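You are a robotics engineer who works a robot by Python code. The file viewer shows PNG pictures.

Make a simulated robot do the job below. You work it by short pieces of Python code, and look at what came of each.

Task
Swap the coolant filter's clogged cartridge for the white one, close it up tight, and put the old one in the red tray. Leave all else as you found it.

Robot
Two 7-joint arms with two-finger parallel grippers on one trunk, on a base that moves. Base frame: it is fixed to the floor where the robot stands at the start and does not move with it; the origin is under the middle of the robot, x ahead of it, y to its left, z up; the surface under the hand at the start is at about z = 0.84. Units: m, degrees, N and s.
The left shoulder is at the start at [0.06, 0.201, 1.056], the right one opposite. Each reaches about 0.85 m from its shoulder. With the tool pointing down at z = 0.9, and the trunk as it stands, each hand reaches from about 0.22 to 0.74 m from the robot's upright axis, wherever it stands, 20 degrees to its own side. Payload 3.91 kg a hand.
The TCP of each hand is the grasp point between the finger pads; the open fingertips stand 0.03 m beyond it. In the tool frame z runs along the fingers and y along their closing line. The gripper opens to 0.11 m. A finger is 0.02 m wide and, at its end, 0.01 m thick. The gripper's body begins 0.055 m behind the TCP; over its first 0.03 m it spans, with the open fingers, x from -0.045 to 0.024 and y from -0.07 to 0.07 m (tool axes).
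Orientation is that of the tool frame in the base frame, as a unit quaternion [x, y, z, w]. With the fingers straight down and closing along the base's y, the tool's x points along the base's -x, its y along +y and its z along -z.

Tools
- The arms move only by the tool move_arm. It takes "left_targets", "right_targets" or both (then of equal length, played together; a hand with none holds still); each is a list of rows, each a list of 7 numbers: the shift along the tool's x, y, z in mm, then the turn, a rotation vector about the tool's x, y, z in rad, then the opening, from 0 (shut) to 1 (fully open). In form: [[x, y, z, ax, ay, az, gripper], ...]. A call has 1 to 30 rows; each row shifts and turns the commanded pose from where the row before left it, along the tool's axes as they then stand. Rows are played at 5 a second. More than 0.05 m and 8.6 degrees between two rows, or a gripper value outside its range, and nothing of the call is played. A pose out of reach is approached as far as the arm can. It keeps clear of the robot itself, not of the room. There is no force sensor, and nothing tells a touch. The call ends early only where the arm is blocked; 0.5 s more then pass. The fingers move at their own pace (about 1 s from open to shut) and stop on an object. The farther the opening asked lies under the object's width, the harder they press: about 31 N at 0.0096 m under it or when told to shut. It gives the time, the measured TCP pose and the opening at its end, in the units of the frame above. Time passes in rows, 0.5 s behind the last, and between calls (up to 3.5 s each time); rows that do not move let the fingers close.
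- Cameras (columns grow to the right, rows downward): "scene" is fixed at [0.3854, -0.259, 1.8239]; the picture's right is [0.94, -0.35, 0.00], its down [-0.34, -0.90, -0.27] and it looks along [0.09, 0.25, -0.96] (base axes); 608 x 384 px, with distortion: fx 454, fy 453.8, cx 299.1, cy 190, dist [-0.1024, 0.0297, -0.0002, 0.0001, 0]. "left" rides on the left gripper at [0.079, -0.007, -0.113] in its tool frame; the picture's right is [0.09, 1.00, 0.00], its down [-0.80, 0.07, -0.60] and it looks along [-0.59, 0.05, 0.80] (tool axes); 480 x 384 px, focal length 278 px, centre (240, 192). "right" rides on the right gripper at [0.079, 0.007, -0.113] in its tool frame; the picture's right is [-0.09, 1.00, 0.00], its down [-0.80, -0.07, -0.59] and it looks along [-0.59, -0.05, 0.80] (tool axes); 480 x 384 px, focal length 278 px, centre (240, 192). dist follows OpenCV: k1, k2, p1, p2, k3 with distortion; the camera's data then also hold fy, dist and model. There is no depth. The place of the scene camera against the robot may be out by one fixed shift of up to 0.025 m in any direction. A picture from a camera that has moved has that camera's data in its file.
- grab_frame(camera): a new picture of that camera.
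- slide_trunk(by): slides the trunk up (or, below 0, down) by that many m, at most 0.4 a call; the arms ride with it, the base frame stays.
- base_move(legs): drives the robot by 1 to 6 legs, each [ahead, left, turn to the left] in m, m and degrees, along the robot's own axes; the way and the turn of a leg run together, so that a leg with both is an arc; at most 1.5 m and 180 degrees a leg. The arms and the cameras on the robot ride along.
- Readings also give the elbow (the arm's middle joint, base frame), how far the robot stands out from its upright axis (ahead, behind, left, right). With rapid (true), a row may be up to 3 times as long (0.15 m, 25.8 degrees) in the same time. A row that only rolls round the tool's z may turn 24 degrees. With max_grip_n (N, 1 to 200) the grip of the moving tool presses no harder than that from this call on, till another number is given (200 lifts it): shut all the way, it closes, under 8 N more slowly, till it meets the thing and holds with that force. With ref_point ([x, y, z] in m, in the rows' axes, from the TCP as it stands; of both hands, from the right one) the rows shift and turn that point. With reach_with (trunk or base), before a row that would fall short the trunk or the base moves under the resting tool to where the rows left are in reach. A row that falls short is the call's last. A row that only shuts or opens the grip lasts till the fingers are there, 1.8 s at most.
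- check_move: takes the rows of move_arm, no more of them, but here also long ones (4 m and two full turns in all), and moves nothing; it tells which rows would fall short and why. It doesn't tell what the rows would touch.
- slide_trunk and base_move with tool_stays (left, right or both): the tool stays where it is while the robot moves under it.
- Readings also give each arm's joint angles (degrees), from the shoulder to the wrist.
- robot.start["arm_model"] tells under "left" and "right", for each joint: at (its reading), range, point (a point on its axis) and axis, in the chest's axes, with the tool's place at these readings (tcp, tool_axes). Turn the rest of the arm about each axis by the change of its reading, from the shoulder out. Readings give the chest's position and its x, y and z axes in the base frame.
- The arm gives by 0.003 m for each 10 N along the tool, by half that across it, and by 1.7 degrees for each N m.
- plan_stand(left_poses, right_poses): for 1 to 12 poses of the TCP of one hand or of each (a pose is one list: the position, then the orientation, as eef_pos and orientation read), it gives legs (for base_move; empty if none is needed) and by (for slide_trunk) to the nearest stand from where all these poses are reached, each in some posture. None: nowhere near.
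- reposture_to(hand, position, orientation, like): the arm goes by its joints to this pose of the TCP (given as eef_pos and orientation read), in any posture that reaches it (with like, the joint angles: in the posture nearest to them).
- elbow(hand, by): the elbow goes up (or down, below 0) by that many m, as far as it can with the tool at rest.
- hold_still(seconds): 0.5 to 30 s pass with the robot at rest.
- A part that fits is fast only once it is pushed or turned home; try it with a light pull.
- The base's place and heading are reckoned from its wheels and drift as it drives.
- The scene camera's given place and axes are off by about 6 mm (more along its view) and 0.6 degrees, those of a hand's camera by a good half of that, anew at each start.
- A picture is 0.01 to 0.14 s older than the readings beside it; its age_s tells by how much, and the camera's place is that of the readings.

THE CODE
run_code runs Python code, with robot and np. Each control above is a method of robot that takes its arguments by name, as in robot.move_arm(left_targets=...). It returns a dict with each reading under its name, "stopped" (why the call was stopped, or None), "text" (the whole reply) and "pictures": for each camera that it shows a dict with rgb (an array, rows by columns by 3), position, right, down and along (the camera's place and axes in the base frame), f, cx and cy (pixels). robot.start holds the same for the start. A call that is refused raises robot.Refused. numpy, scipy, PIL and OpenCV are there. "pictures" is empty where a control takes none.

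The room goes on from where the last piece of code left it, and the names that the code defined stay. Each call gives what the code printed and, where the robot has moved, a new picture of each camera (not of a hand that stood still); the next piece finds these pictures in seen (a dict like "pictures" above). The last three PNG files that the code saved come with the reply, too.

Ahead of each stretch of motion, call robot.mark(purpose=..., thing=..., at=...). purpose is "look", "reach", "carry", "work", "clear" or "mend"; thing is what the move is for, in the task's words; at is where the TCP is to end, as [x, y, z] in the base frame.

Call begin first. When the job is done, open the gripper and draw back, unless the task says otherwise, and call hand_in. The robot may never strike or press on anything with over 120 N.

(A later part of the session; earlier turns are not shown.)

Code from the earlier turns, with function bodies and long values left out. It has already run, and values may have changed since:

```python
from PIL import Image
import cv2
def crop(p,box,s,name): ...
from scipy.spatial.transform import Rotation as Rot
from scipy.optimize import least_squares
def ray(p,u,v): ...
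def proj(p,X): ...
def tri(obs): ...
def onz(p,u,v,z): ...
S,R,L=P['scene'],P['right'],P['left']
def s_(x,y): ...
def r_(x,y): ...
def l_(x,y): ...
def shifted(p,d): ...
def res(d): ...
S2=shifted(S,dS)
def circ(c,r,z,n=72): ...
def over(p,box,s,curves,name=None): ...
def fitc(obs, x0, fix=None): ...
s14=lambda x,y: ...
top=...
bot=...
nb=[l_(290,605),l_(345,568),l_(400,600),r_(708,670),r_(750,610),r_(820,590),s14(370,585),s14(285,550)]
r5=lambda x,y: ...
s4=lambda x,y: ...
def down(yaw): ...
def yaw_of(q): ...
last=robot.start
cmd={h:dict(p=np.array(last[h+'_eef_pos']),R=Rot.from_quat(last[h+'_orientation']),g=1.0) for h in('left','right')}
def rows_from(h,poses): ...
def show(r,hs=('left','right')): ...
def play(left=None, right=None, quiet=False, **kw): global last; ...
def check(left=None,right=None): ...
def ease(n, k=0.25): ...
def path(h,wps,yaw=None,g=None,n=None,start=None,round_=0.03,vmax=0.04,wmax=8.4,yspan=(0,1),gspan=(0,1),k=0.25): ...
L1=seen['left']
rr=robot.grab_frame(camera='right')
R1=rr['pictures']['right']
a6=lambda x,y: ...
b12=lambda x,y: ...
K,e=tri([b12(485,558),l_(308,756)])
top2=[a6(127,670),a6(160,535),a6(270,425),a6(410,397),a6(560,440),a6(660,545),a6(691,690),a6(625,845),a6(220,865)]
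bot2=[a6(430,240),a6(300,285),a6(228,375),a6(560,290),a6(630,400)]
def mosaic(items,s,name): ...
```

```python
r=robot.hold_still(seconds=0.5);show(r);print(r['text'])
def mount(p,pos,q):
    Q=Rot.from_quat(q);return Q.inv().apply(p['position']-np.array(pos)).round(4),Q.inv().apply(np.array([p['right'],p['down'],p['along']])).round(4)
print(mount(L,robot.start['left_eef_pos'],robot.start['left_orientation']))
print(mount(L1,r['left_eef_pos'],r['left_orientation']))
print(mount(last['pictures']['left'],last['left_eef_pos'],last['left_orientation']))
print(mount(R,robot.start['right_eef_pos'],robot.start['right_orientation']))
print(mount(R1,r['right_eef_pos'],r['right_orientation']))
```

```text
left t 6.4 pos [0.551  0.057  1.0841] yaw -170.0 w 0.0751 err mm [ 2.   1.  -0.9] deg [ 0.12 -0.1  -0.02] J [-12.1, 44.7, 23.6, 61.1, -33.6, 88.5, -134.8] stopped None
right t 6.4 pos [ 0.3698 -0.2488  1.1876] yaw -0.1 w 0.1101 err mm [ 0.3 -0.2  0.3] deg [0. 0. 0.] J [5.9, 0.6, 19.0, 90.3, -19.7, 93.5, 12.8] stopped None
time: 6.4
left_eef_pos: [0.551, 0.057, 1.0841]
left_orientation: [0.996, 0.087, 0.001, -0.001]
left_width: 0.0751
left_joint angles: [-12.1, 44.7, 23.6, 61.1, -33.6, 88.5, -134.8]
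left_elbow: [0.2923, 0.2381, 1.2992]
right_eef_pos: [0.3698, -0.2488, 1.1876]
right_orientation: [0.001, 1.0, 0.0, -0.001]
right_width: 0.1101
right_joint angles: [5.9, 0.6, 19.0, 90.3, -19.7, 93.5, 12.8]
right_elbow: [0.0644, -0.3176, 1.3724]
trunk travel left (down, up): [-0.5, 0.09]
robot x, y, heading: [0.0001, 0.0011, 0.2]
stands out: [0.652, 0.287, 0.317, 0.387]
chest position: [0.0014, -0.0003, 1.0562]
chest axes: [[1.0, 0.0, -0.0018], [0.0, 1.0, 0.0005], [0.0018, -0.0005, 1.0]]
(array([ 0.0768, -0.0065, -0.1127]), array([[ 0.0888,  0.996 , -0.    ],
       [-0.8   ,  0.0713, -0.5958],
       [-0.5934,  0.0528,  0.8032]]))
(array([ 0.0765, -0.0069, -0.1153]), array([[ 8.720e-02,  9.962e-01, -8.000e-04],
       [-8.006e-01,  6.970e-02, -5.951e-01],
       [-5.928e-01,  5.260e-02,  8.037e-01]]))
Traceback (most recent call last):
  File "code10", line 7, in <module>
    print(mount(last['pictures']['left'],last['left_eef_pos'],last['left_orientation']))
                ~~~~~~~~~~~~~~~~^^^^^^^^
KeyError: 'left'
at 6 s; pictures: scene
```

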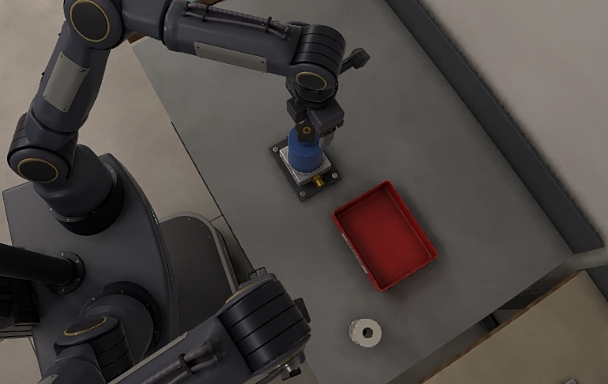

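```python
def camR(p): 
    M=np.array([p['right'],p['down'],p['along']]).T;u,_,vt=np.linalg.svd(M);return u@vt
MNT={'left':(np.array([.079,-.007,-.113]),camR(dict(right=[.088,.996,0],down=[-.8003,.0705,-.5955],along=[-.593,.0527,.8035]))),
     'right':(np.array([.079,.007,-.113]),camR(dict(right=[-.088,.996,0],down=[-.8003,-.0705,-.5955],along=[-.593,-.0527,.8035])))}
def toolpose(p,h):
    Rt=camR(p)@MNT[h][1].T;return p['position']-Rt@MNT[h][0],Rt
def corr(p,h,x,dp=np.zeros(3)):
    q=dict(p)
    if h=='scene':
        M=Rot.from_rotvec(x[3:6]).as_matrix()@camR(p);q['position']=p['position']+x[:3]
    else:
        t,Rt=toolpose(p,h);M=Rt@Rot.from_rotvec(x[3:6]).as_matrix()@MNT[h][1];q['position']=t+dp+Rt@(MNT[h][0]+x[:3])
    q['right'],q['down'],q['along']=M.T;return q
print(toolpose(L,'left')[0],toolpose(L1,'left')[0],toolpose(R,'right')[0],toolpose(R1,'right')[0])
views={'S':(S,'scene'),'L':(L,'left'),'R':(R,'right'),'L1':(L1,'left')}
uv=lambda o:np.array(o[1:])
c12=lambda bx,by,x,y:np.array([bx+x/12-.5,by+y/12-.5])
tips=[('L1',.0751,[c12(130,130,425,115),c12(130,130,455,480),c12(290,140,162,122),c12(290,140,88,455)]),
      ('L',.11,[c12(95,125,462,150),c12(95,125,500,510),c12(320,140,166,147),c12(320,140,62,480)]),
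      ('R',.11,[c12(105,140,432,168),c12(105,140,540,490),c12(320,125,148,160),c12(320,125,108,520)])]
obs=[('S','bnr',uv(s_(210,374))),('R','bnr',uv(r_(256,306))),('L','bnr',uv(l_(192,211))),('L1','bnr',uv(a6(714,649))),
('S','bnl',uv(s_(101,196))),('R','bnl',uv(r_(719,197))),('L','bnl',uv(l_(612,177))),('L1','bnl',uv(a6(122,600))),
('L','bfl',uv(l_(647,415))),('L1','bfl',uv(a6(106,149))),('S','bfr',uv(s_(338,301))),('L1','bfr',uv(a6(784,212))),
('S','knr',uv(s_(196,332))),('R','knr',uv(r_(377,347))),('L','knr',uv(l_(230,266))),
('S','knl',uv(s_(120,204))),('R','knl',uv(r_(720,263))),('L','knl',uv(l_(545,240))),
('L1','kfl',uv(a6(181,193))),('L','kfl',uv(l_(583,480))),('L1','kfr',uv(a6(711,236))),('R','kfr',uv(r_(355,585))),('S','kfr',uv(s_(325,258))),
('S','knob',uv(s14(375,353))),('L','knob',uv(l_(308,756))),('L1','knob',uv(b12(485,558))),
('S','white',uv(s_(471,931))),('R','white',uv(r5(221,317)))]
def geom(g):
    cx,cy,th,bx,by,bz,kx,kz,zk=g[:9];c,s=np.cos(th),np.sin(th)
    f=lambda a,b,z:np.array([cx+c*a-s*b,cy+s*a+c*b,z])
    G={'bnr':f(-bx,-by,bz),'bnl':f(-bx,by,bz),'bfl':f(bx,by,bz),'bfr':f(bx,-by,bz),'knr':f(-kx,-kx,kz),'knl':f(-kx,kx,kz),'kfl':f(kx,kx,kz),'kfr':f(kx,-kx,kz),'knob':f(0,0,zk),'white':g[9:12]}
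    G['axis']=lambda z:f(0,0,z)
    return G
def BA(verbose=True):
    names=list(views)
    def unpack(x):
        m={'left':x[0:6],'right':x[6:12],'scene':x[12:18]};g=x[18:30];ft=x[30:33];dp={n:x[33+3*i:36+3*i] for i,n in enumerate(names)};return m,g,ft,dp
    def f(x,det=False):
        m,g,ft,dp=unpack(x);G=geom(g);C={n:corr(p,h,m[h],dp[n]) for n,(p,h) in views.items()};out=[]
        for v,n,u in obs:
            e=proj(C[v],G[n])[0]-u;out+=list(e/.5)
            if det and np.abs(e).max()>.7: print(v,n,e.round(1))
        for v,w,us in tips:
            t,Rt=toolpose(*views[v]);t=t+dp[v];hw=w/2+ft[2]
            X=np.array([[ft[0],-hw,ft[1]],[-ft[0],-hw,ft[1]],[ft[0],hw,ft[1]],[-ft[0],hw,ft[1]]])@Rt.T+t
            e=proj(C[v],X)-np.array(us);out+=list(e.ravel()/.7)
            if det: print(v,'tips',e.round(1).ravel())
        for h in('left','right'): out+=list(m[h][:3]/.003)+list(m[h][3:]/np.radians(.4))
        out+=list(m['scene'][:3]/.02)+list(m['scene'][3:]/np.radians(.6))
        out+=[(ft[0]-.01)/.001,(ft[1]-.03)/.001,ft[2]/.0007]
        for n in names: out+=list(dp[n]/.001)
        return np.array(out)
    x0=np.r_[np.zeros(18),[.545,.057,.17,.043,.063,.85,.045,.88,1.035,.528,-.34,.915],[.01,.03,0],np.zeros(3*len(names))]
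    r=least_squares(f,x0,x_scale=.001);m,g,ft,dp=unpack(r.x);sd=np.sqrt(np.diag(np.linalg.inv(r.jac.T@r.jac)))
    if verbose:
        f(r.x,True);print('cost',r.cost,len(r.fun))
        for h in m: print(h,(m[h][:3]*1000).round(1),np.degrees(m[h][3:]).round(2))
        print('g',g.round(4),(sd[18:30]*1000).round(1));print('ft',ft.round(4),{n:(d*1000).round(1) for n,d in dp.items()})
    return m,g,dp
M,g,DP=BA()
```

```text
[0.35601998 0.13094004 1.18267684] [0.54856355 0.05645858 1.08638351] [ 0.36945446 -0.24959698  1.18784109] [ 0.36964267 -0.2497518   1.18816051]
L1 bnl [0.7 0.7]
R knr [ 0.8 -1.2]
L knr [-0.1 -0.8]
S knl [-0.8 -0.1]
L knl [-1.3 -0.7]
L1 kfl [ 1.  -1.2]
L kfl [-0.3  1.3]
L1 kfr [-1.7 -0.5]
R kfr [0.5 0.9]
S kfr [ 0.2 -0.7]
L1 tips [-0.1  0.2  0.  -0.4  0.1 -0.2 -0.7  0.5]
L tips [-0.5 -0.1  1.2  0.1  0.3 -0.1 -0.   0.4]
R tips [-0.2  0.  -0.1  0.1  0.1  0.6 -0.1 -0.8]
cost 50.931469971199824 113
left [1.  4.1 3.5] [-0.02  0.01  0.38]
right [ 5.6  1.  -2.1] [-0.48 -0.34 -0.29]
scene [13.7  4.2 13.8] [ 0.11 -0.58  0.13]
g [ 0.5398  0.0602  0.1735  0.0418  0.0619  0.8534  0.0424  0.8878  1.0374
  0.5197 -0.3319  0.9281] [0.8 0.7 3.4 0.3 0.4 2.3 0.2 2.1 1.5 3.4 2.1 6.1]
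ft [0.0096 0.0299 0.0008] {'S': array([-0., -0.,  0.]), 'L': array([-0.5, -0.7,  0.2]), 'R': array([-0.1,  0.8,  0.4]), 'L1': array([ 0.6, -0.1, -0.6])}
at 6 s; pictures: none, as the robot has not moved
```

```python
def C(p,h): return corr(p,h,M[h])
CV={n:corr(p,h,M[h],DP[n]) for n,(p,h) in views.items()}
def fix(o):
    p=o[0]
    n='S' if (p is S or p is S2) else 'L' if p is L else 'R' if p is R else 'L1'
    return (CV[n],)+tuple(o[1:])
AX=g[:2].copy();K=np.r_[AX,g[8]]
for xy in[(665,165),(938,580),(590,922),(120,750),(125,285)]:
    X=onz(*fix(b12(*xy)),K[2]-.001)-K;print(X,np.hypot(*X[:2]).round(4),np.degrees(np.arctan2(X[1],X[0])).round(1)%72)
for xy in[(420,265),(765,400),(735,738),(390,810),(165,500)]:
    X=onz(*fix(b12(*xy)),K[2]-.001)-K;print(X,np.hypot(*X[:2]).round(4),np.degrees(np.arctan2(X[1],X[0])).round(1)%72)
print(fitc([fix(o) for o in top2+top],[.548,.056,.034,.99]))
print(fitc([fix(o) for o in bot2+bot],[.548,.056,.034,.88]))
print(fitc([fix(o) for o in nb+[a6(400,582),a6(310,630),a6(480,605)]],[.54,.06,.014,.99]))
for z in np.arange(1.037,1.0,-.003): print(round(z,3),((proj(CV['L1'],[K[0],K[1],z])[0]+.5-[185,110])*12).round(), ((proj(CV['L1'],[K[0]+.025,K[1]-.002,z])[0]+.5-[185,110])*12).round())
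cur=[circ(AX,.0365,.989),circ(AX,.0365,.892),circ(AX,.014,.992),circ(AX,.014,1.012)]
over(CV['R'],(360,90,480,240),7,cur,'a.png');over(CV['L'],(130,130,240,250),8,cur,'b.png')
```

```text
[ 0.02369338 -0.00378622 -0.00103549] 0.024 62.9
[ 0.00449338 -0.02408622 -0.00103549] 0.0245 64.6
[-0.02230662 -0.01118622 -0.00103549] 0.025 62.599999999999994
[-0.01750662  0.01721378 -0.00103549] 0.0246 63.5
[ 0.01039338  0.02141378 -0.00103549] 0.0238 64.1
[ 0.01529338  0.00701378 -0.00103549] 0.0168 24.6
[ 0.01249338 -0.01208622 -0.00103549] 0.0174 27.9
[-0.00800662 -0.01608622 -0.00103549] 0.018 27.5
[-0.01760662  0.00171378 -0.00103549] 0.0177 30.400000000000006
[-0.00130662  0.01731378 -0.00103549] 0.0174 22.299999999999997
(array([0.5407, 0.0599, 0.0369, 0.9892]), array([ 0.2,  0.1,  0.5,  0. ,  0. , -0.2, -0.6, -0.6,  0.4,  0. , -1.9,
       -1.3, -0.9, -1.4, -0.5, -0.5, -0.2,  0.1,  1.1,  2.2,  1.8,  0.4,
        2.3,  0.3, -0.7,  0.4, -0.2, -0.8,  1.1, -1.1]))
(array([0.5397, 0.0602, 0.0384, 0.8944]), array([ 0.5, -0.1, -0. ,  0.2, -0.8, -0.9, -0.4,  0.4, -1. , -0.4, -1.4,
        1.2,  1.3,  0.4,  1. , -0.7, -0.3,  1.2]))
(array([0.5399, 0.0607, 0.0152, 0.991 ]), array([-0.9, -1. , -2.3, -1.8,  0.8,  2.3,  0.4,  0.4,  0.8,  0.2,  1.1]))
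1.037 [487. 557.] [638. 136.]
1.034 [489. 530.] [638. 113.]
1.031 [492. 504.] [638.  91.]
1.028 [494. 479.] [639.  69.]
1.025 [496. 454.] [639.  48.]
1.022 [498. 430.] [640.  27.]
1.019 [500. 406.] [640.   7.]
1.016 [502. 383.] [640. -12.]
1.013 [504. 361.] [641. -31.]
1.01 [506. 339.] [641. -50.]
1.007 [508. 317.] [641. -68.]
1.004 [510. 296.] [642. -85.]
1.001 [512. 276.] [ 642. -102.]
at 6 s; pictures: a.png, b.png
```

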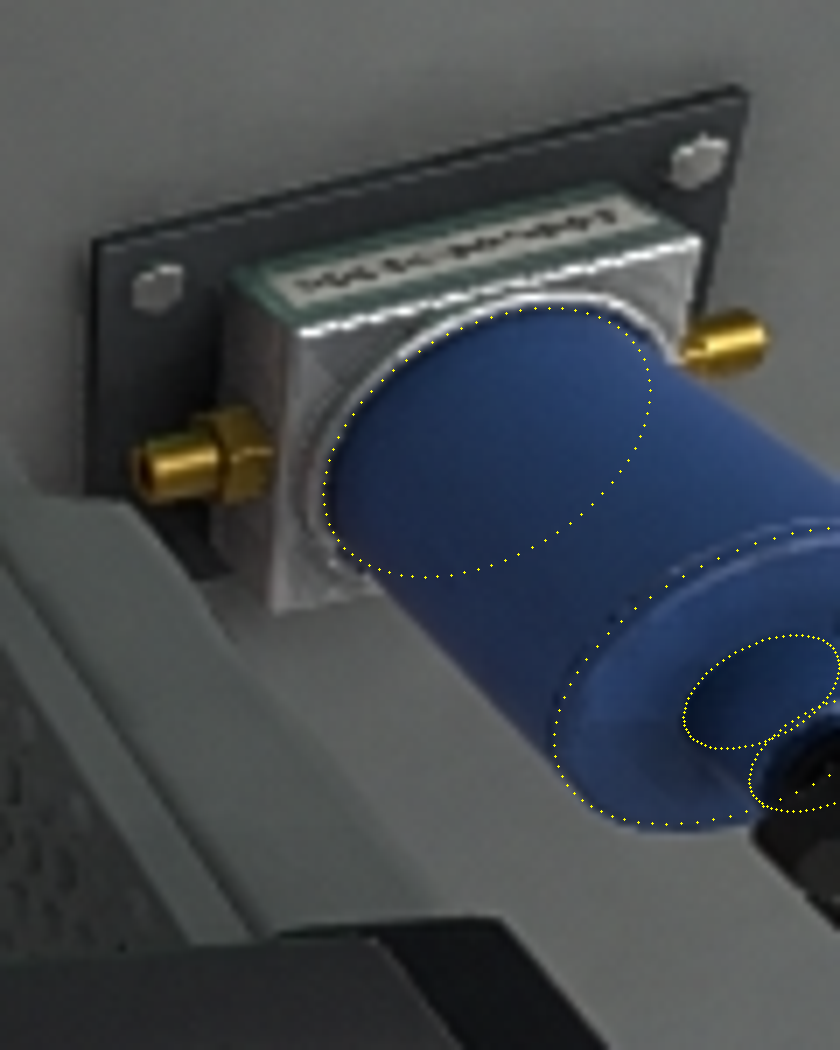

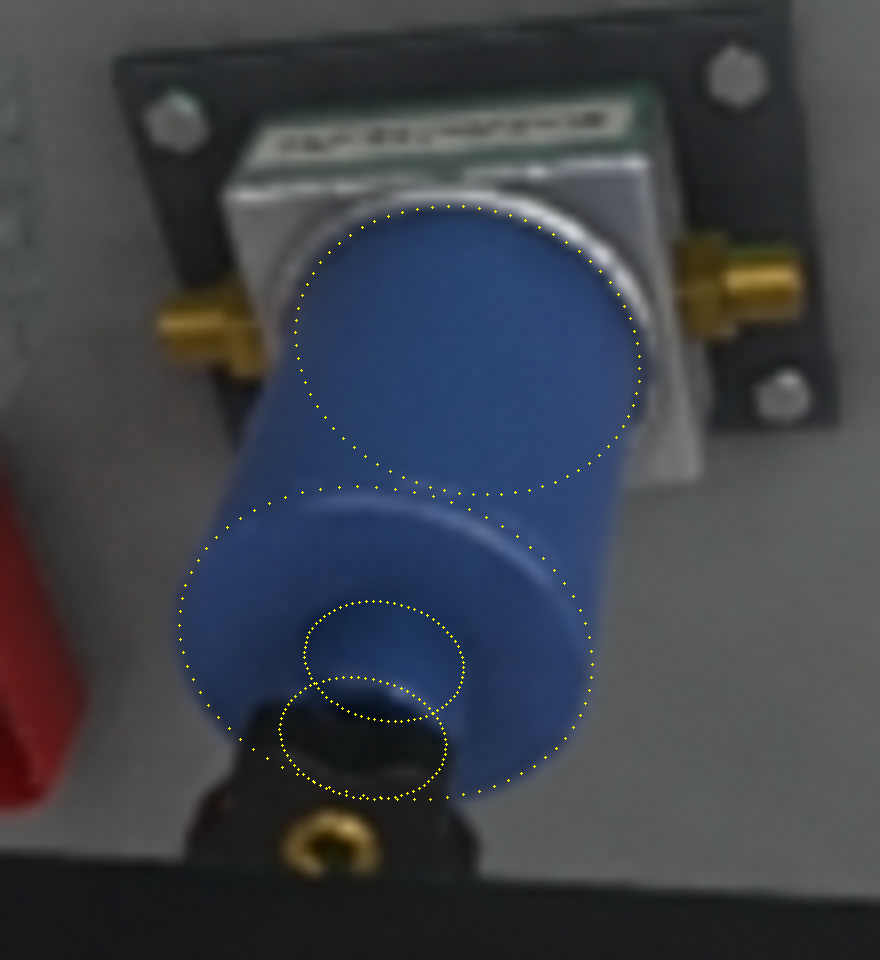

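```python
def kpos(yaw,z,off=0.0015):
    return np.r_[AX,z]+down(yaw).apply([0,off,0])
Y0=-170.5;ZK=1.036
ps=path('left',[kpos(Y0,1.068),kpos(Y0,ZK)],yaw=Y0,g=0.6,vmax=0.016)
ps+=[(kpos(Y0,ZK),Y0,0.0)]
r=play(left=ps)
```

```text
left t 8.8 pos [0.5377 0.0591 1.0364] yaw -170.4 w 0.0444 err mm [-2.4  0.4  0.4] deg [ 0.13 -0.22  0.14] J [-9.5, 44.2, 23.1, 71.1, -34.5, 79.5, -132.5] stopped None
at 9 s; pictures: scene, left
```

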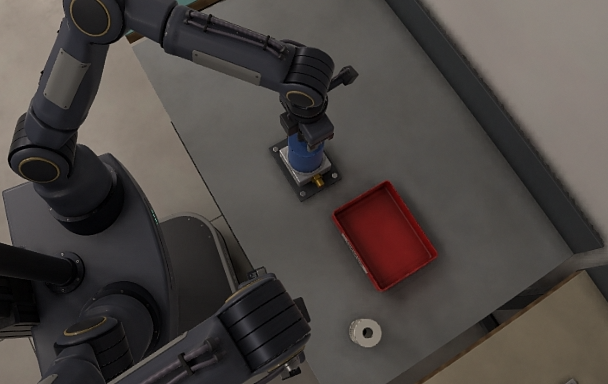

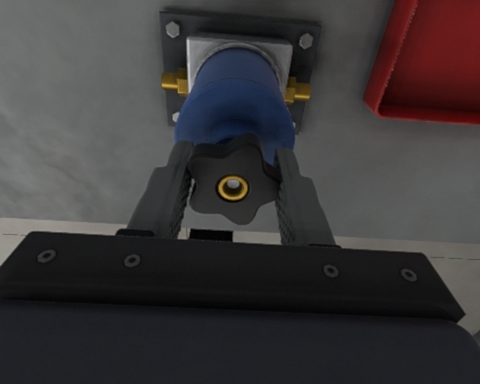

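```python
L2=seen['left'];print(toolpose(L2,'left')[0],cmd['left']['p'])
def brass(p,box=(205,160,262,215)):
    im=p['rgb'][box[1]:box[3],box[0]:box[2]].astype(np.float32);s=8
    im=cv2.resize(im,None,fx=s,fy=s,interpolation=cv2.INTER_CUBIC);m=im[...,0]-im[...,2]
    mk=(m>0.5*np.percentile(m,99)).astype('uint8')
    cs,_=cv2.findContours(mk,cv2.RETR_EXTERNAL,cv2.CHAIN_APPROX_NONE);c=cv2.convexHull(max(cs,key=cv2.contourArea))
    mm=cv2.moments(c);e=cv2.fitEllipse(max(cs,key=cv2.contourArea))
    return np.array([box[0]+(mm['m10']/mm['m00']+.5)/s-.5,box[1]+(mm['m01']/mm['m00']+.5)/s-.5]),np.array(e[1])/s
u1,e1=brass(L1,(200,135,250,180));u2,e2=brass(L2);print(u1,e1,u2,e2,uv(b12(485,558)))
c2=C(L2,'left');X=onz(c2,*u2,K[2]);t,Rt=toolpose(L2,'left');print(X,'in tool',(Rt.T@(X-t)*1000).round(1))
print('depth',(K-CV['L1']['position'])@CV['L1']['along'],(K-c2['position'])@c2['along'],e2[1]/e1[1])
crop(L2,(150,10,330,240),5,'a.png')
```

```text
[0.53841061 0.05992281 1.03490016] [0.54005419 0.05870679 1.036     ]
[224.96773704 155.95293497] [19.85346794 22.70149994] [232.48999714 187.58446688] [24.58553123 29.56780052] [224.91666667 156.        ]
[0.5417 0.0607 1.0374] in tool [ 3.4 -0.2 -2.5]
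depth 0.17932772426481985 0.13271079680160364 1.3024602163445784
at 9 s; pictures: a.png
```

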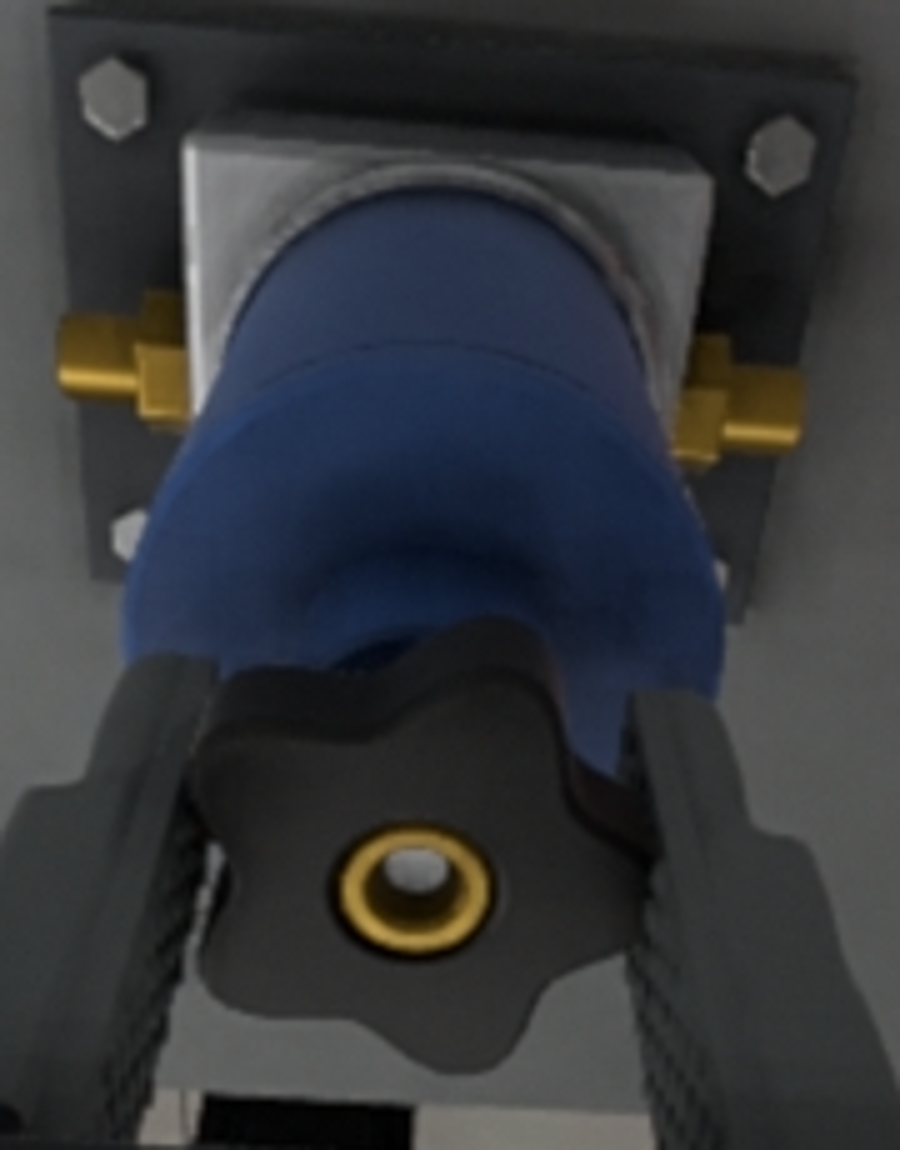

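```python
a5=lambda x,y:np.array([150+x/5-.5,10+y/5-.5])
views['L2']=(L2,'left')
obs+=[('L2','bfl',a5(114,99)),('L2','bfr',a5(781,157)),('L2','kfl',a5(185,141)),('L2','kfr',a5(713,178)),('L2','knob',u2)]
M,g,DP=BA()
t,Rt=toolpose(L2,'left');t=t+DP['L2'];K=np.r_[g[:2],g[8]];print(t,K,(Rt.T@(K-t)*1000).round(1))
print(np.array(last['left_eef_pos']),cmd['left']['p'])
def FK(h,r):
    m=robot.start['arm_model'][h];q=np.radians(np.array(r[h+'_joint angles'])-m['at']);p=np.array(m['tcp']);Rr=Rot.identity()
    for i in range(6,-1,-1):
        Q=Rot.from_rotvec(np.array(m['axis'][i])*q[i]);p=Q.apply(p-m['point'][i])+m['point'][i];Rr=Q*Rr
    A=np.array(r['chest axes']).T;return (A@p+r['chest position']).round(4)
print(FK('left',robot.start),FK('left',r),FK('left',last))
```

```text
R bnl [-0.8  0.1]
L1 bnl [0.9 1. ]
S knr [-0.5 -0.7]
R knr [ 0.8 -1. ]
S knl [-0.9 -0.2]
L knl [-1.4 -0.6]
L1 kfl [ 0.7 -1. ]
L kfl [-0.2  1.6]
L1 kfr [-1.5 -0.5]
R kfr [0.5 1.1]
S kfr [ 0.3 -0.8]
L2 kfl [ 0.9 -1.3]
L2 kfr [-0.9  0. ]
L1 tips [-0.1  0.2  0.  -0.4  0.1 -0.3 -0.7  0.5]
L tips [-0.6 -0.1  1.2  0.1  0.3 -0.1  0.   0.4]
R tips [-0.1 -0.  -0.1  0.   0.1  0.6 -0.2 -0.8]
cost 62.03910339451545 126
left [1.3 4.1 3.6] [-0.03 -0.07  0.4 ]
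right [ 5.8  1.  -2.1] [-0.49 -0.42 -0.31]
scene [13.7  2.5 13.8] [ 0.2  -0.62  0.22]
g [ 0.5401  0.0603  0.175   0.042   0.0618  0.8534  0.0425  0.8885  1.0366
  0.5205 -0.3321  0.9276] [0.7 0.6 3.1 0.3 0.3 2.  0.2 1.8 1.3 3.3 1.9 6. ]
ft [0.0096 0.0299 0.0008] {'S': array([-0.,  0., -0.]), 'L': array([-0.5, -0.7, -0.1]), 'R': array([-0.1,  0.8,  0.5]), 'L1': array([ 1.2,  0.1, -0.7]), 'L2': array([-0.6, -0.2,  0.3])}
[0.5378305  0.05970636 1.03520804] [0.54012605 0.06028147 1.03655052] [ 2.4 -0.2 -1.3]
[0.5377 0.0591 1.0364] [0.54005419 0.05870679 1.036     ]
[0.3514 0.1317 1.1838] [0.5365 0.0603 1.0363] [0.5365 0.0603 1.0363]
at 9 s; pictures: none, as the robot has not moved
```

```python
OFF=np.array([0.0020,-0.0004,0])
AXC=(cmd['left']['p']+cmd['left']['R'].apply(OFF))[:2];print(AXC)
def turn(y1,dz,g=None,off=None,n=None,wmax=22,k=0.2,start=None,axc=None):
    off=OFF if off is None else off;axc=AXC if axc is None else axc
    p0,y0,g0=start or (cmd['left']['p'],cmd['left']['yaw'],cmd['left']['g']);g=g0 if g is None else g
    if n is None:
        n=1
        while np.diff(np.r_[0,ease(n,k)]).max()*abs(y1-y0)>wmax:n+=1
    return [(np.r_[axc,p0[2]+dz*s]-down(y0+(y1-y0)*s).apply(off),y0+(y1-y0)*s,g) for s in ease(n,k)]
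Y1=Y0+288
ps=turn(Y1,0.0016,wmax=20)
robot.mark(purpose='work',thing='filter knob',at=[float(x) for x in ps[-1][0]])
try:
    r=play(left=ps)
except robot.Refused as e:
    print('refused',e)
```

```text
[0.54196074 0.0594314 ]
left t 12.6 pos [0.5392 0.0612 1.0365] yaw 117.6 w 0.044 err mm [-1.5  0.2 -1.1] deg [-0.12 -0.2   0.08] J [-42.6, 47.2, -37.6, 70.8, 7.4, 73.6, 129.0] stopped None
at 13 s; pictures: scene, left
```

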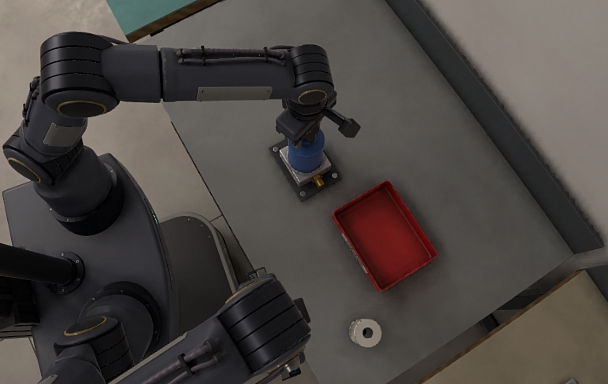

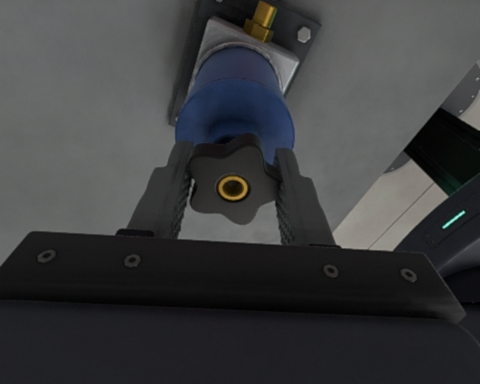

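```python
L3=seen['left'];print(toolpose(L3,'left')[0],cmd['left']['p'],brass(L3),brass(L2),FK('left',last))
mosaic([(L2,(165,30,305,230)),(L3,(165,30,305,230))],5,'a.png')
mosaic([(L2,(210,165,255,210)),(L3,(210,165,255,210))],14,'b.png')
R2=robot.grab_frame(camera='right')['pictures']['right']
mosaic([(R1,(410,150,480,250)),(R2,(410,150,480,250))],9,'c.png')
```

```text
[0.54013006 0.06317988 1.03490141] [0.54068244 0.06102072 1.0376    ] (array([232.61314609, 187.51859753]), array([24.58607864, 29.57407379])) (array([232.48999714, 187.58446688]), array([24.58553123, 29.56780052])) [0.5377 0.063  1.0378]
at 13 s; pictures: a.png, b.png, c.png
```

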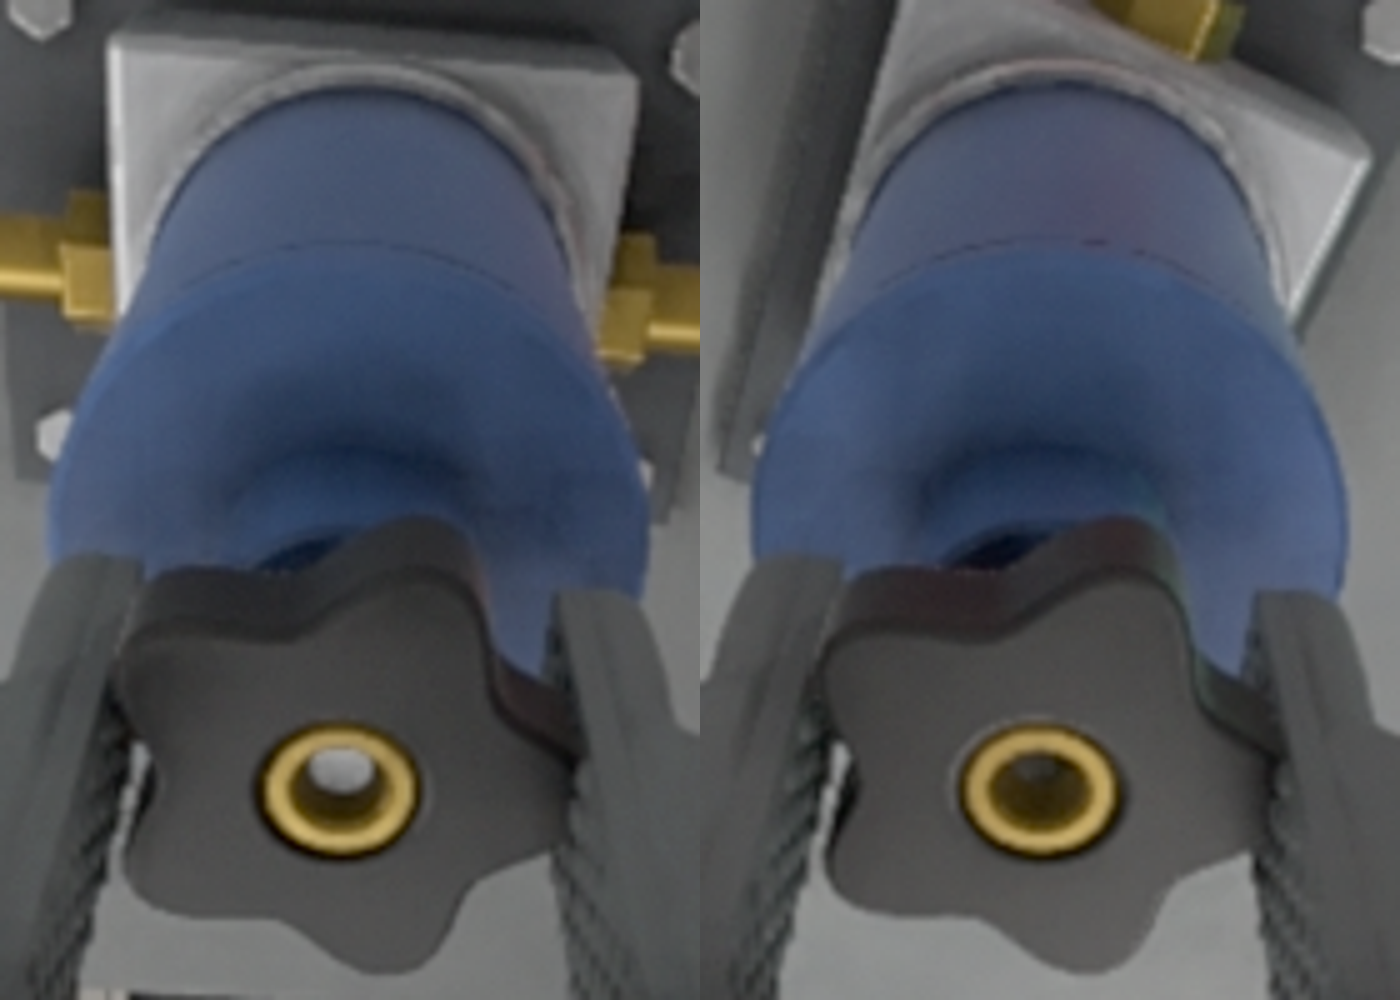

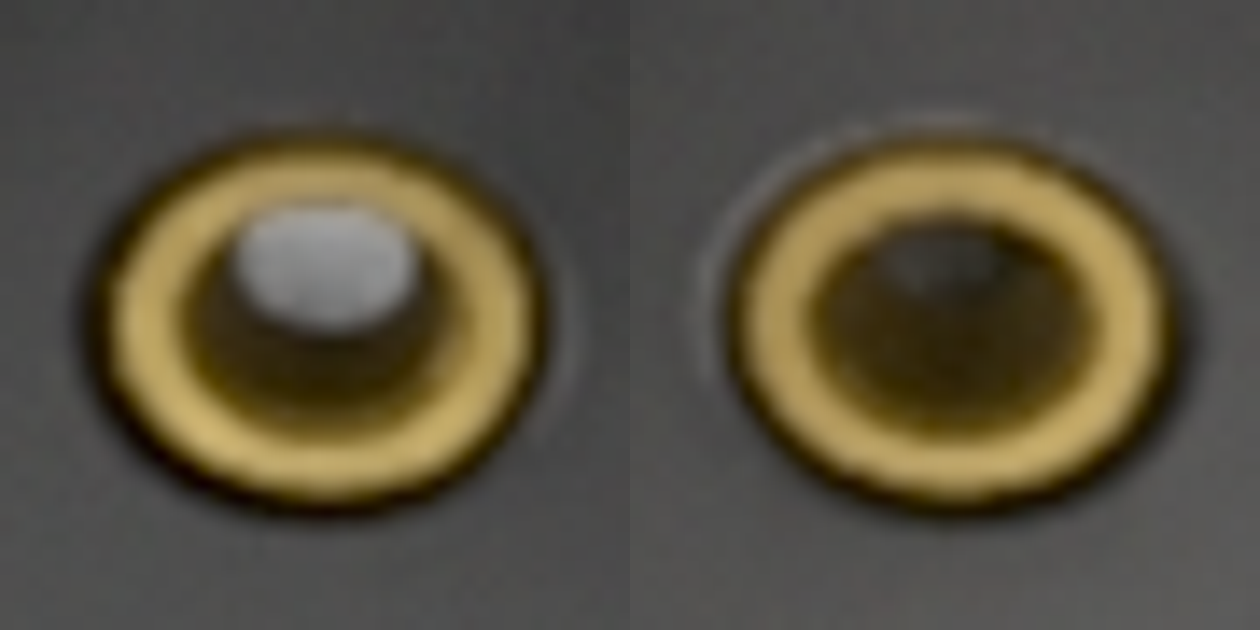

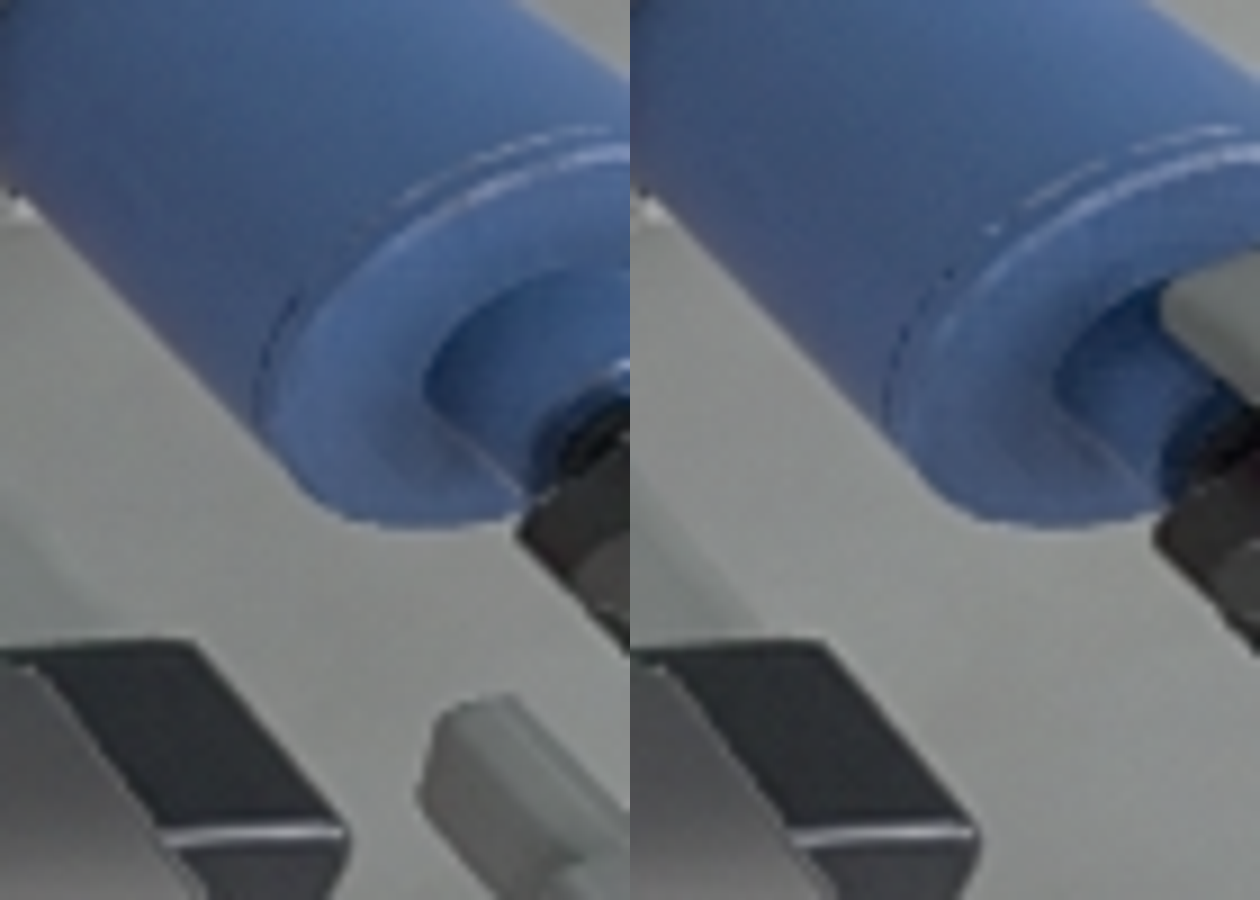

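```python
def hold(h,g): return [(cmd[h]['p'],cmd[h]['yaw'],g)]
def rewind(y,z):
    ps=hold('left',0.58)
    ps+=turn(y,z-cmd['left']['p'][2],g=0.58,wmax=23.5,k=0.15)
    ps+=[(ps[-1][0],y,0.0)]
    return play(left=ps)
def shoulder(p):
    # apparent size of the bowl's shoulder: left and right silhouette edge
    im=p['rgb'].astype(float);b=im[...,2]-im[...,0];out=[]
    for v in range(118,140):
        row=b[v];xs=np.where(row[160:310]>18)[0]
        if len(xs)==0: continue
        a,c=xs[0]+160,xs[-1]+160
        out.append((a-(row[a]-18)/(row[a]-row[a-1]+1e-9),c+(row[c]-18)/(row[c]-row[c+1]+1e-9)))
    out=np.array(out);return out[:,0].min().round(2),out[:,1].max().round(2),(out[:,1].max()-out[:,0].min()).round(2)
print(shoulder(L2),shoulder(L3))
robot.mark(purpose='work',thing='filter knob',at=[0.540,0.060,1.041])
r=rewind(Y0,1.0376);La=r['pictures']['left'];print(FK('left',r),shoulder(La),brass(La))
r=play(left=turn(Y1,0.0036,wmax=22));Lb=r['pictures']['left'];print(FK('left',r),shoulder(Lb),brass(Lb))
mosaic([(La,(165,30,305,230)),(Lb,(165,30,305,230))],5,'a.png')
```

```text
(np.float64(173.05), np.float64(294.73), np.float64(121.67)) (np.float64(174.42), np.float64(294.89), np.float64(120.47))
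left t 18.1 pos [0.5396 0.0605 1.039 ] yaw -170.5 w 0.044 err mm [-0.5  1.8  1.4] deg [-0.01  0.11  0.02] J [-9.0, 44.6, 24.2, 70.0, -34.8, 80.7, -132.7] stopped None
Traceback (most recent call last):
  File "code18", line 19, in <module>
    r=rewind(Y0,1.0376);La=r['pictures']['left'];print(FK('left',r),shoulder(La),brass(La))
                           ~~~~~~~~~~~~~^^^^^^^^
KeyError: 'left'
at 18 s; pictures: scene, left
```

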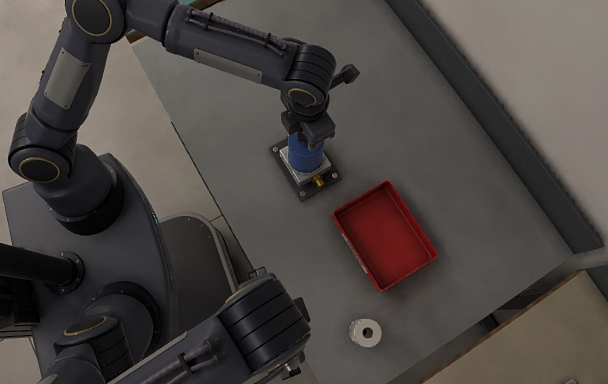

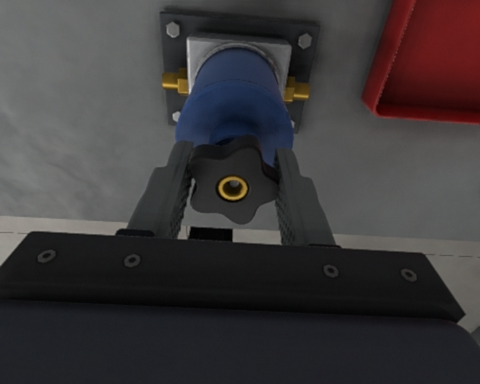

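```python
def cam(h): return robot.grab_frame(camera=h)['pictures'][h]
La=seen['left'];print(FK('left',last),shoulder(La),brass(La))
r=play(left=turn(Y1,0.0036,wmax=22));Lb=cam('left');print(FK('left',r),shoulder(Lb),brass(Lb))
mosaic([(La,(165,30,305,230)),(Lb,(165,30,305,230))],5,'a.png')
```

```text
[0.5379 0.0603 1.0398] (np.float64(174.19), np.float64(293.46), np.float64(119.27)) (array([232.3636943 , 187.80141692]), array([23.99917793, 29.04961205]))
left t 21.7 pos [0.5399 0.0616 1.0395] yaw 117.5 w 0.044 err mm [-0.8  0.6 -1.7] deg [-0.   -0.   -0.02] J [-42.7, 47.4, -37.9, 70.1, 7.7, 74.4, 128.8] stopped None
[0.5387 0.0617 1.0404] (np.float64(175.43), np.float64(293.31), np.float64(117.88)) (array([232.52362181, 187.6943871 ]), array([23.99816704, 29.03326797]))
at 22 s; pictures: scene, left, a.png
```

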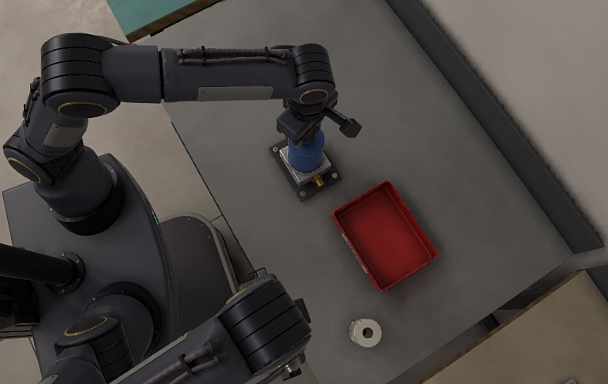

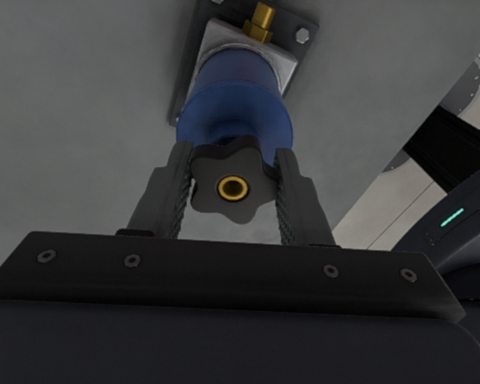

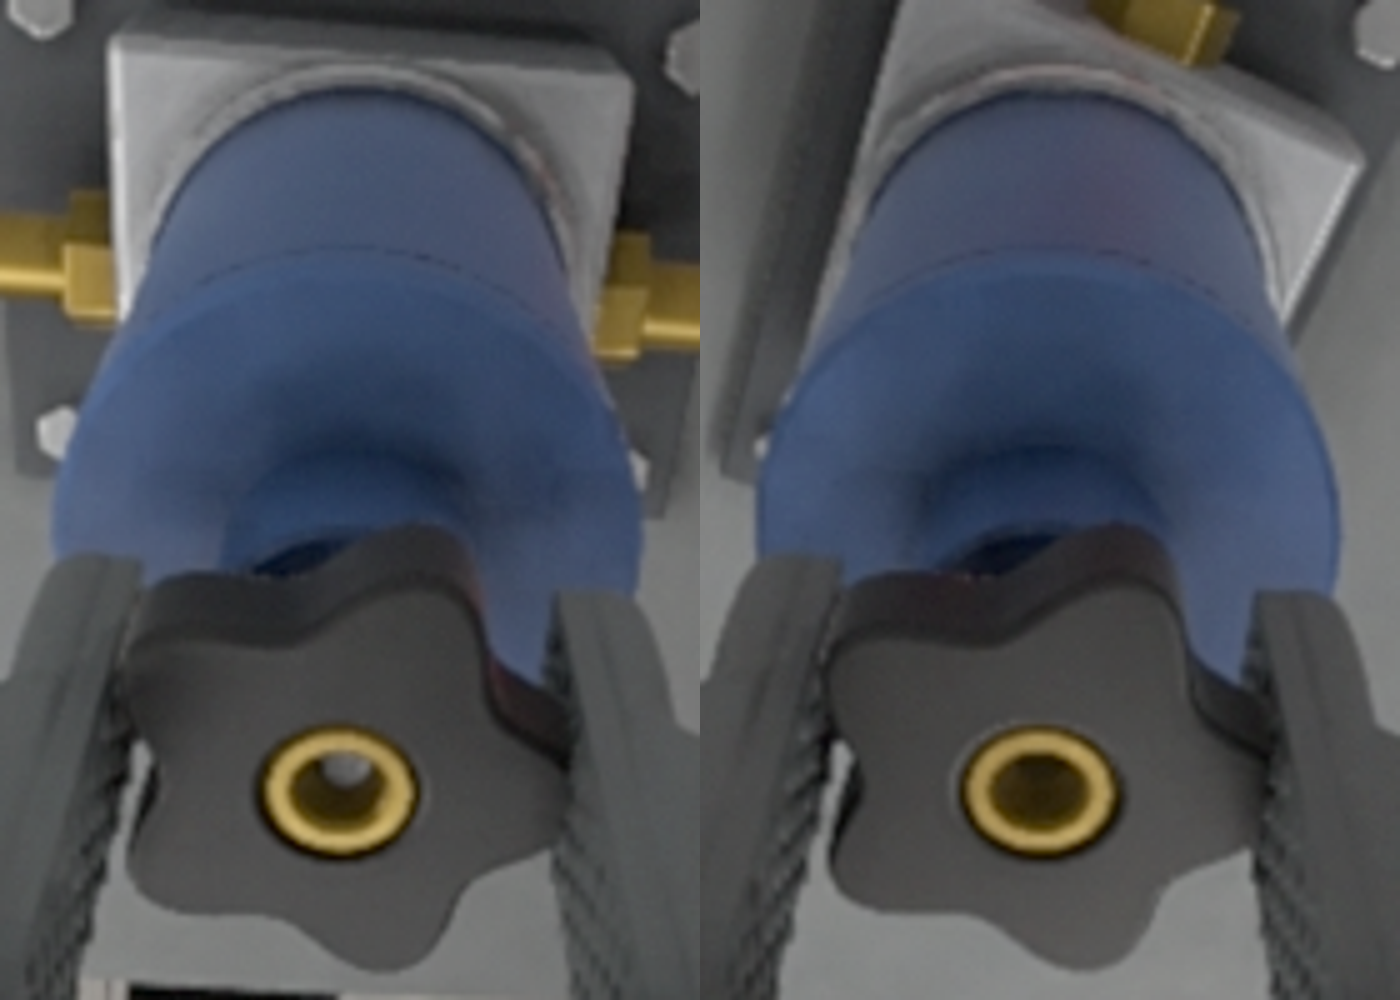

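```python
def stroke(zg,dz):
    global La,Lb
    r=rewind(Y0,zg);La=cam('left');print(FK('left',r),shoulder(La),brass(La))
    r=play(left=turn(Y1,dz,wmax=22));Lb=cam('left');print(FK('left',r),shoulder(Lb),brass(Lb))
    mosaic([(La,(165,30,305,230)),(Lb,(165,30,305,230))],5,'a.png')
robot.mark(purpose='work',thing='filter knob',at=[0.540,0.060,1.044])
stroke(1.0392,0.005)
```

```text
left t 26.6 pos [0.5403 0.0606 1.0398] yaw -170.6 w 0.044 err mm [0.2 1.9 0.6] deg [ 0.11  0.01 -0.1 ] J [-9.3, 44.5, 23.8, 70.0, -34.6, 80.7, -132.8] stopped None
[0.5378 0.0601 1.0404] (np.float64(174.85), np.float64(293.23), np.float64(118.38)) (array([232.37804831, 187.1661848 ]), array([24.03897476, 29.08076859]))
left t 30.2 pos [0.5405 0.061  1.0394] yaw 117.7 w 0.044 err mm [-0.2 -0.  -4.8] deg [-0.06 -0.1   0.24] J [-42.2, 46.8, -36.6, 70.2, 6.7, 74.3, 129.7] stopped None
[0.5388 0.0606 1.0411] (np.float64(175.64), np.float64(292.87), np.float64(117.23)) (array([232.594921  , 187.06804916]), array([24.11782837, 28.97835541]))
at 30 s; pictures: scene, a.png
```

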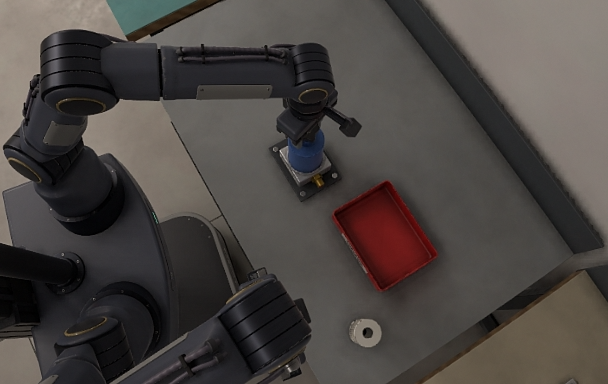

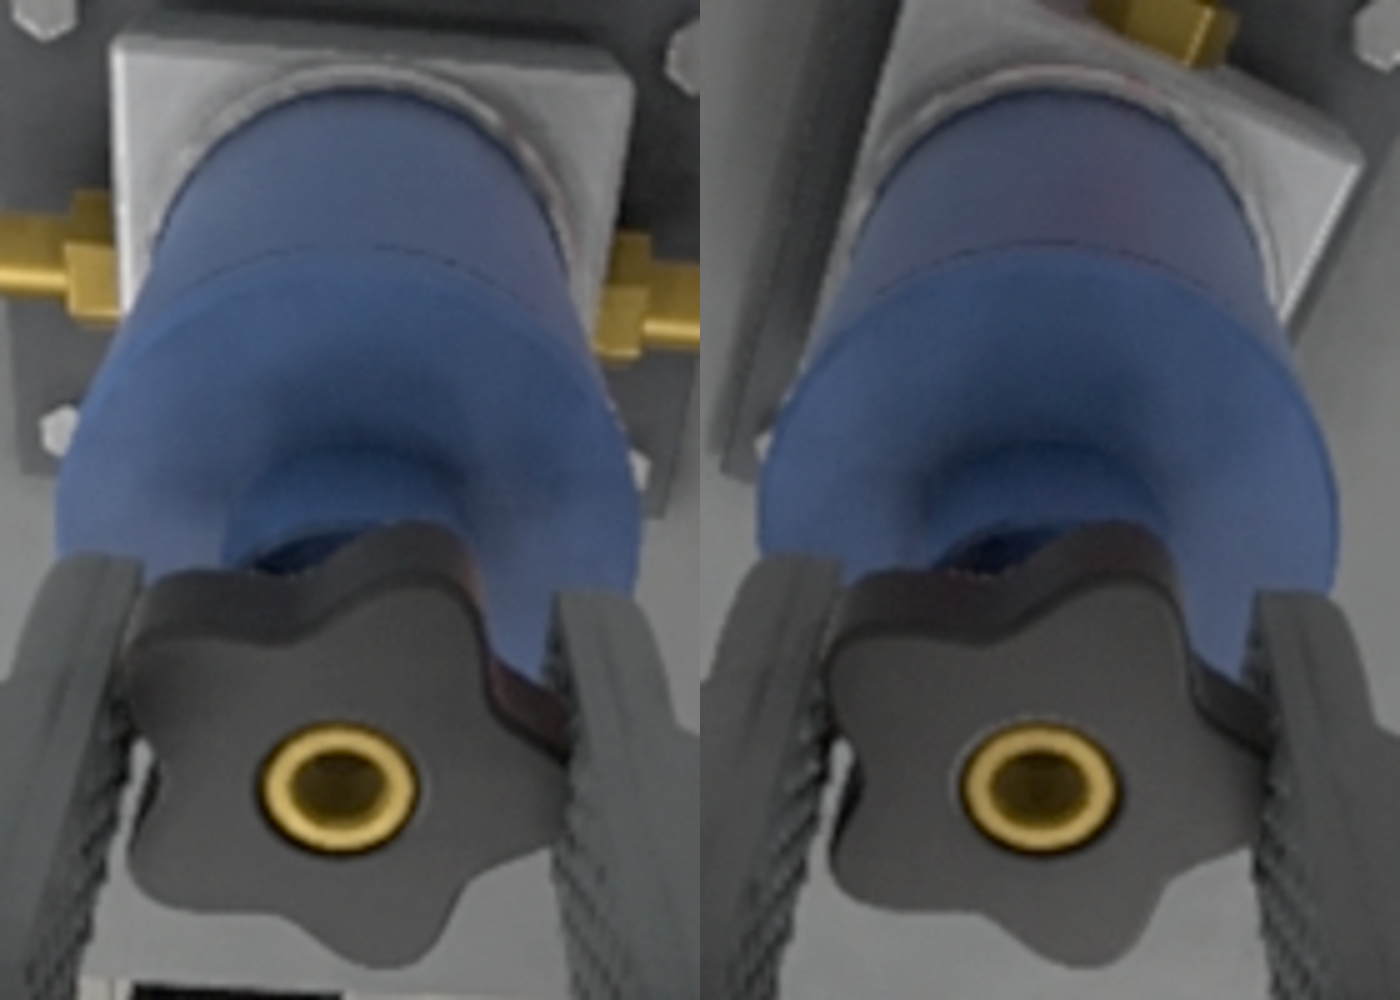

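```python
robot.mark(purpose='work',thing='filter knob',at=[0.540,0.060,1.046])
stroke(1.0410,0.005)
```

```text
left t 35.3 pos [0.5394 0.0594 1.0421] yaw -170.7 w 0.044 err mm [-0.7  0.7  1.1] deg [-0.12  0.1  -0.21] J [-8.8, 44.5, 24.7, 69.7, -34.9, 81.3, -132.9] stopped None
[0.538  0.06   1.0415] (np.float64(175.18), np.float64(292.83), np.float64(117.66)) (array([232.47619331, 185.33055779]), array([24.06134415, 28.8148613 ]))
left t 38.9 pos [0.5397 0.0613 1.0421] yaw 117.2 w 0.044 err mm [-1.   0.3 -3.9] deg [-0.1   0.06 -0.27] J [-42.4, 47.0, -37.2, 69.8, 7.1, 75.0, 128.9] stopped None
[0.5383 0.0622 1.0437] (np.float64(175.75), np.float64(292.67), np.float64(116.92)) (array([232.69223779, 185.28659432]), array([24.00577736, 28.87734795]))
at 39 s; pictures: scene, a.png
```

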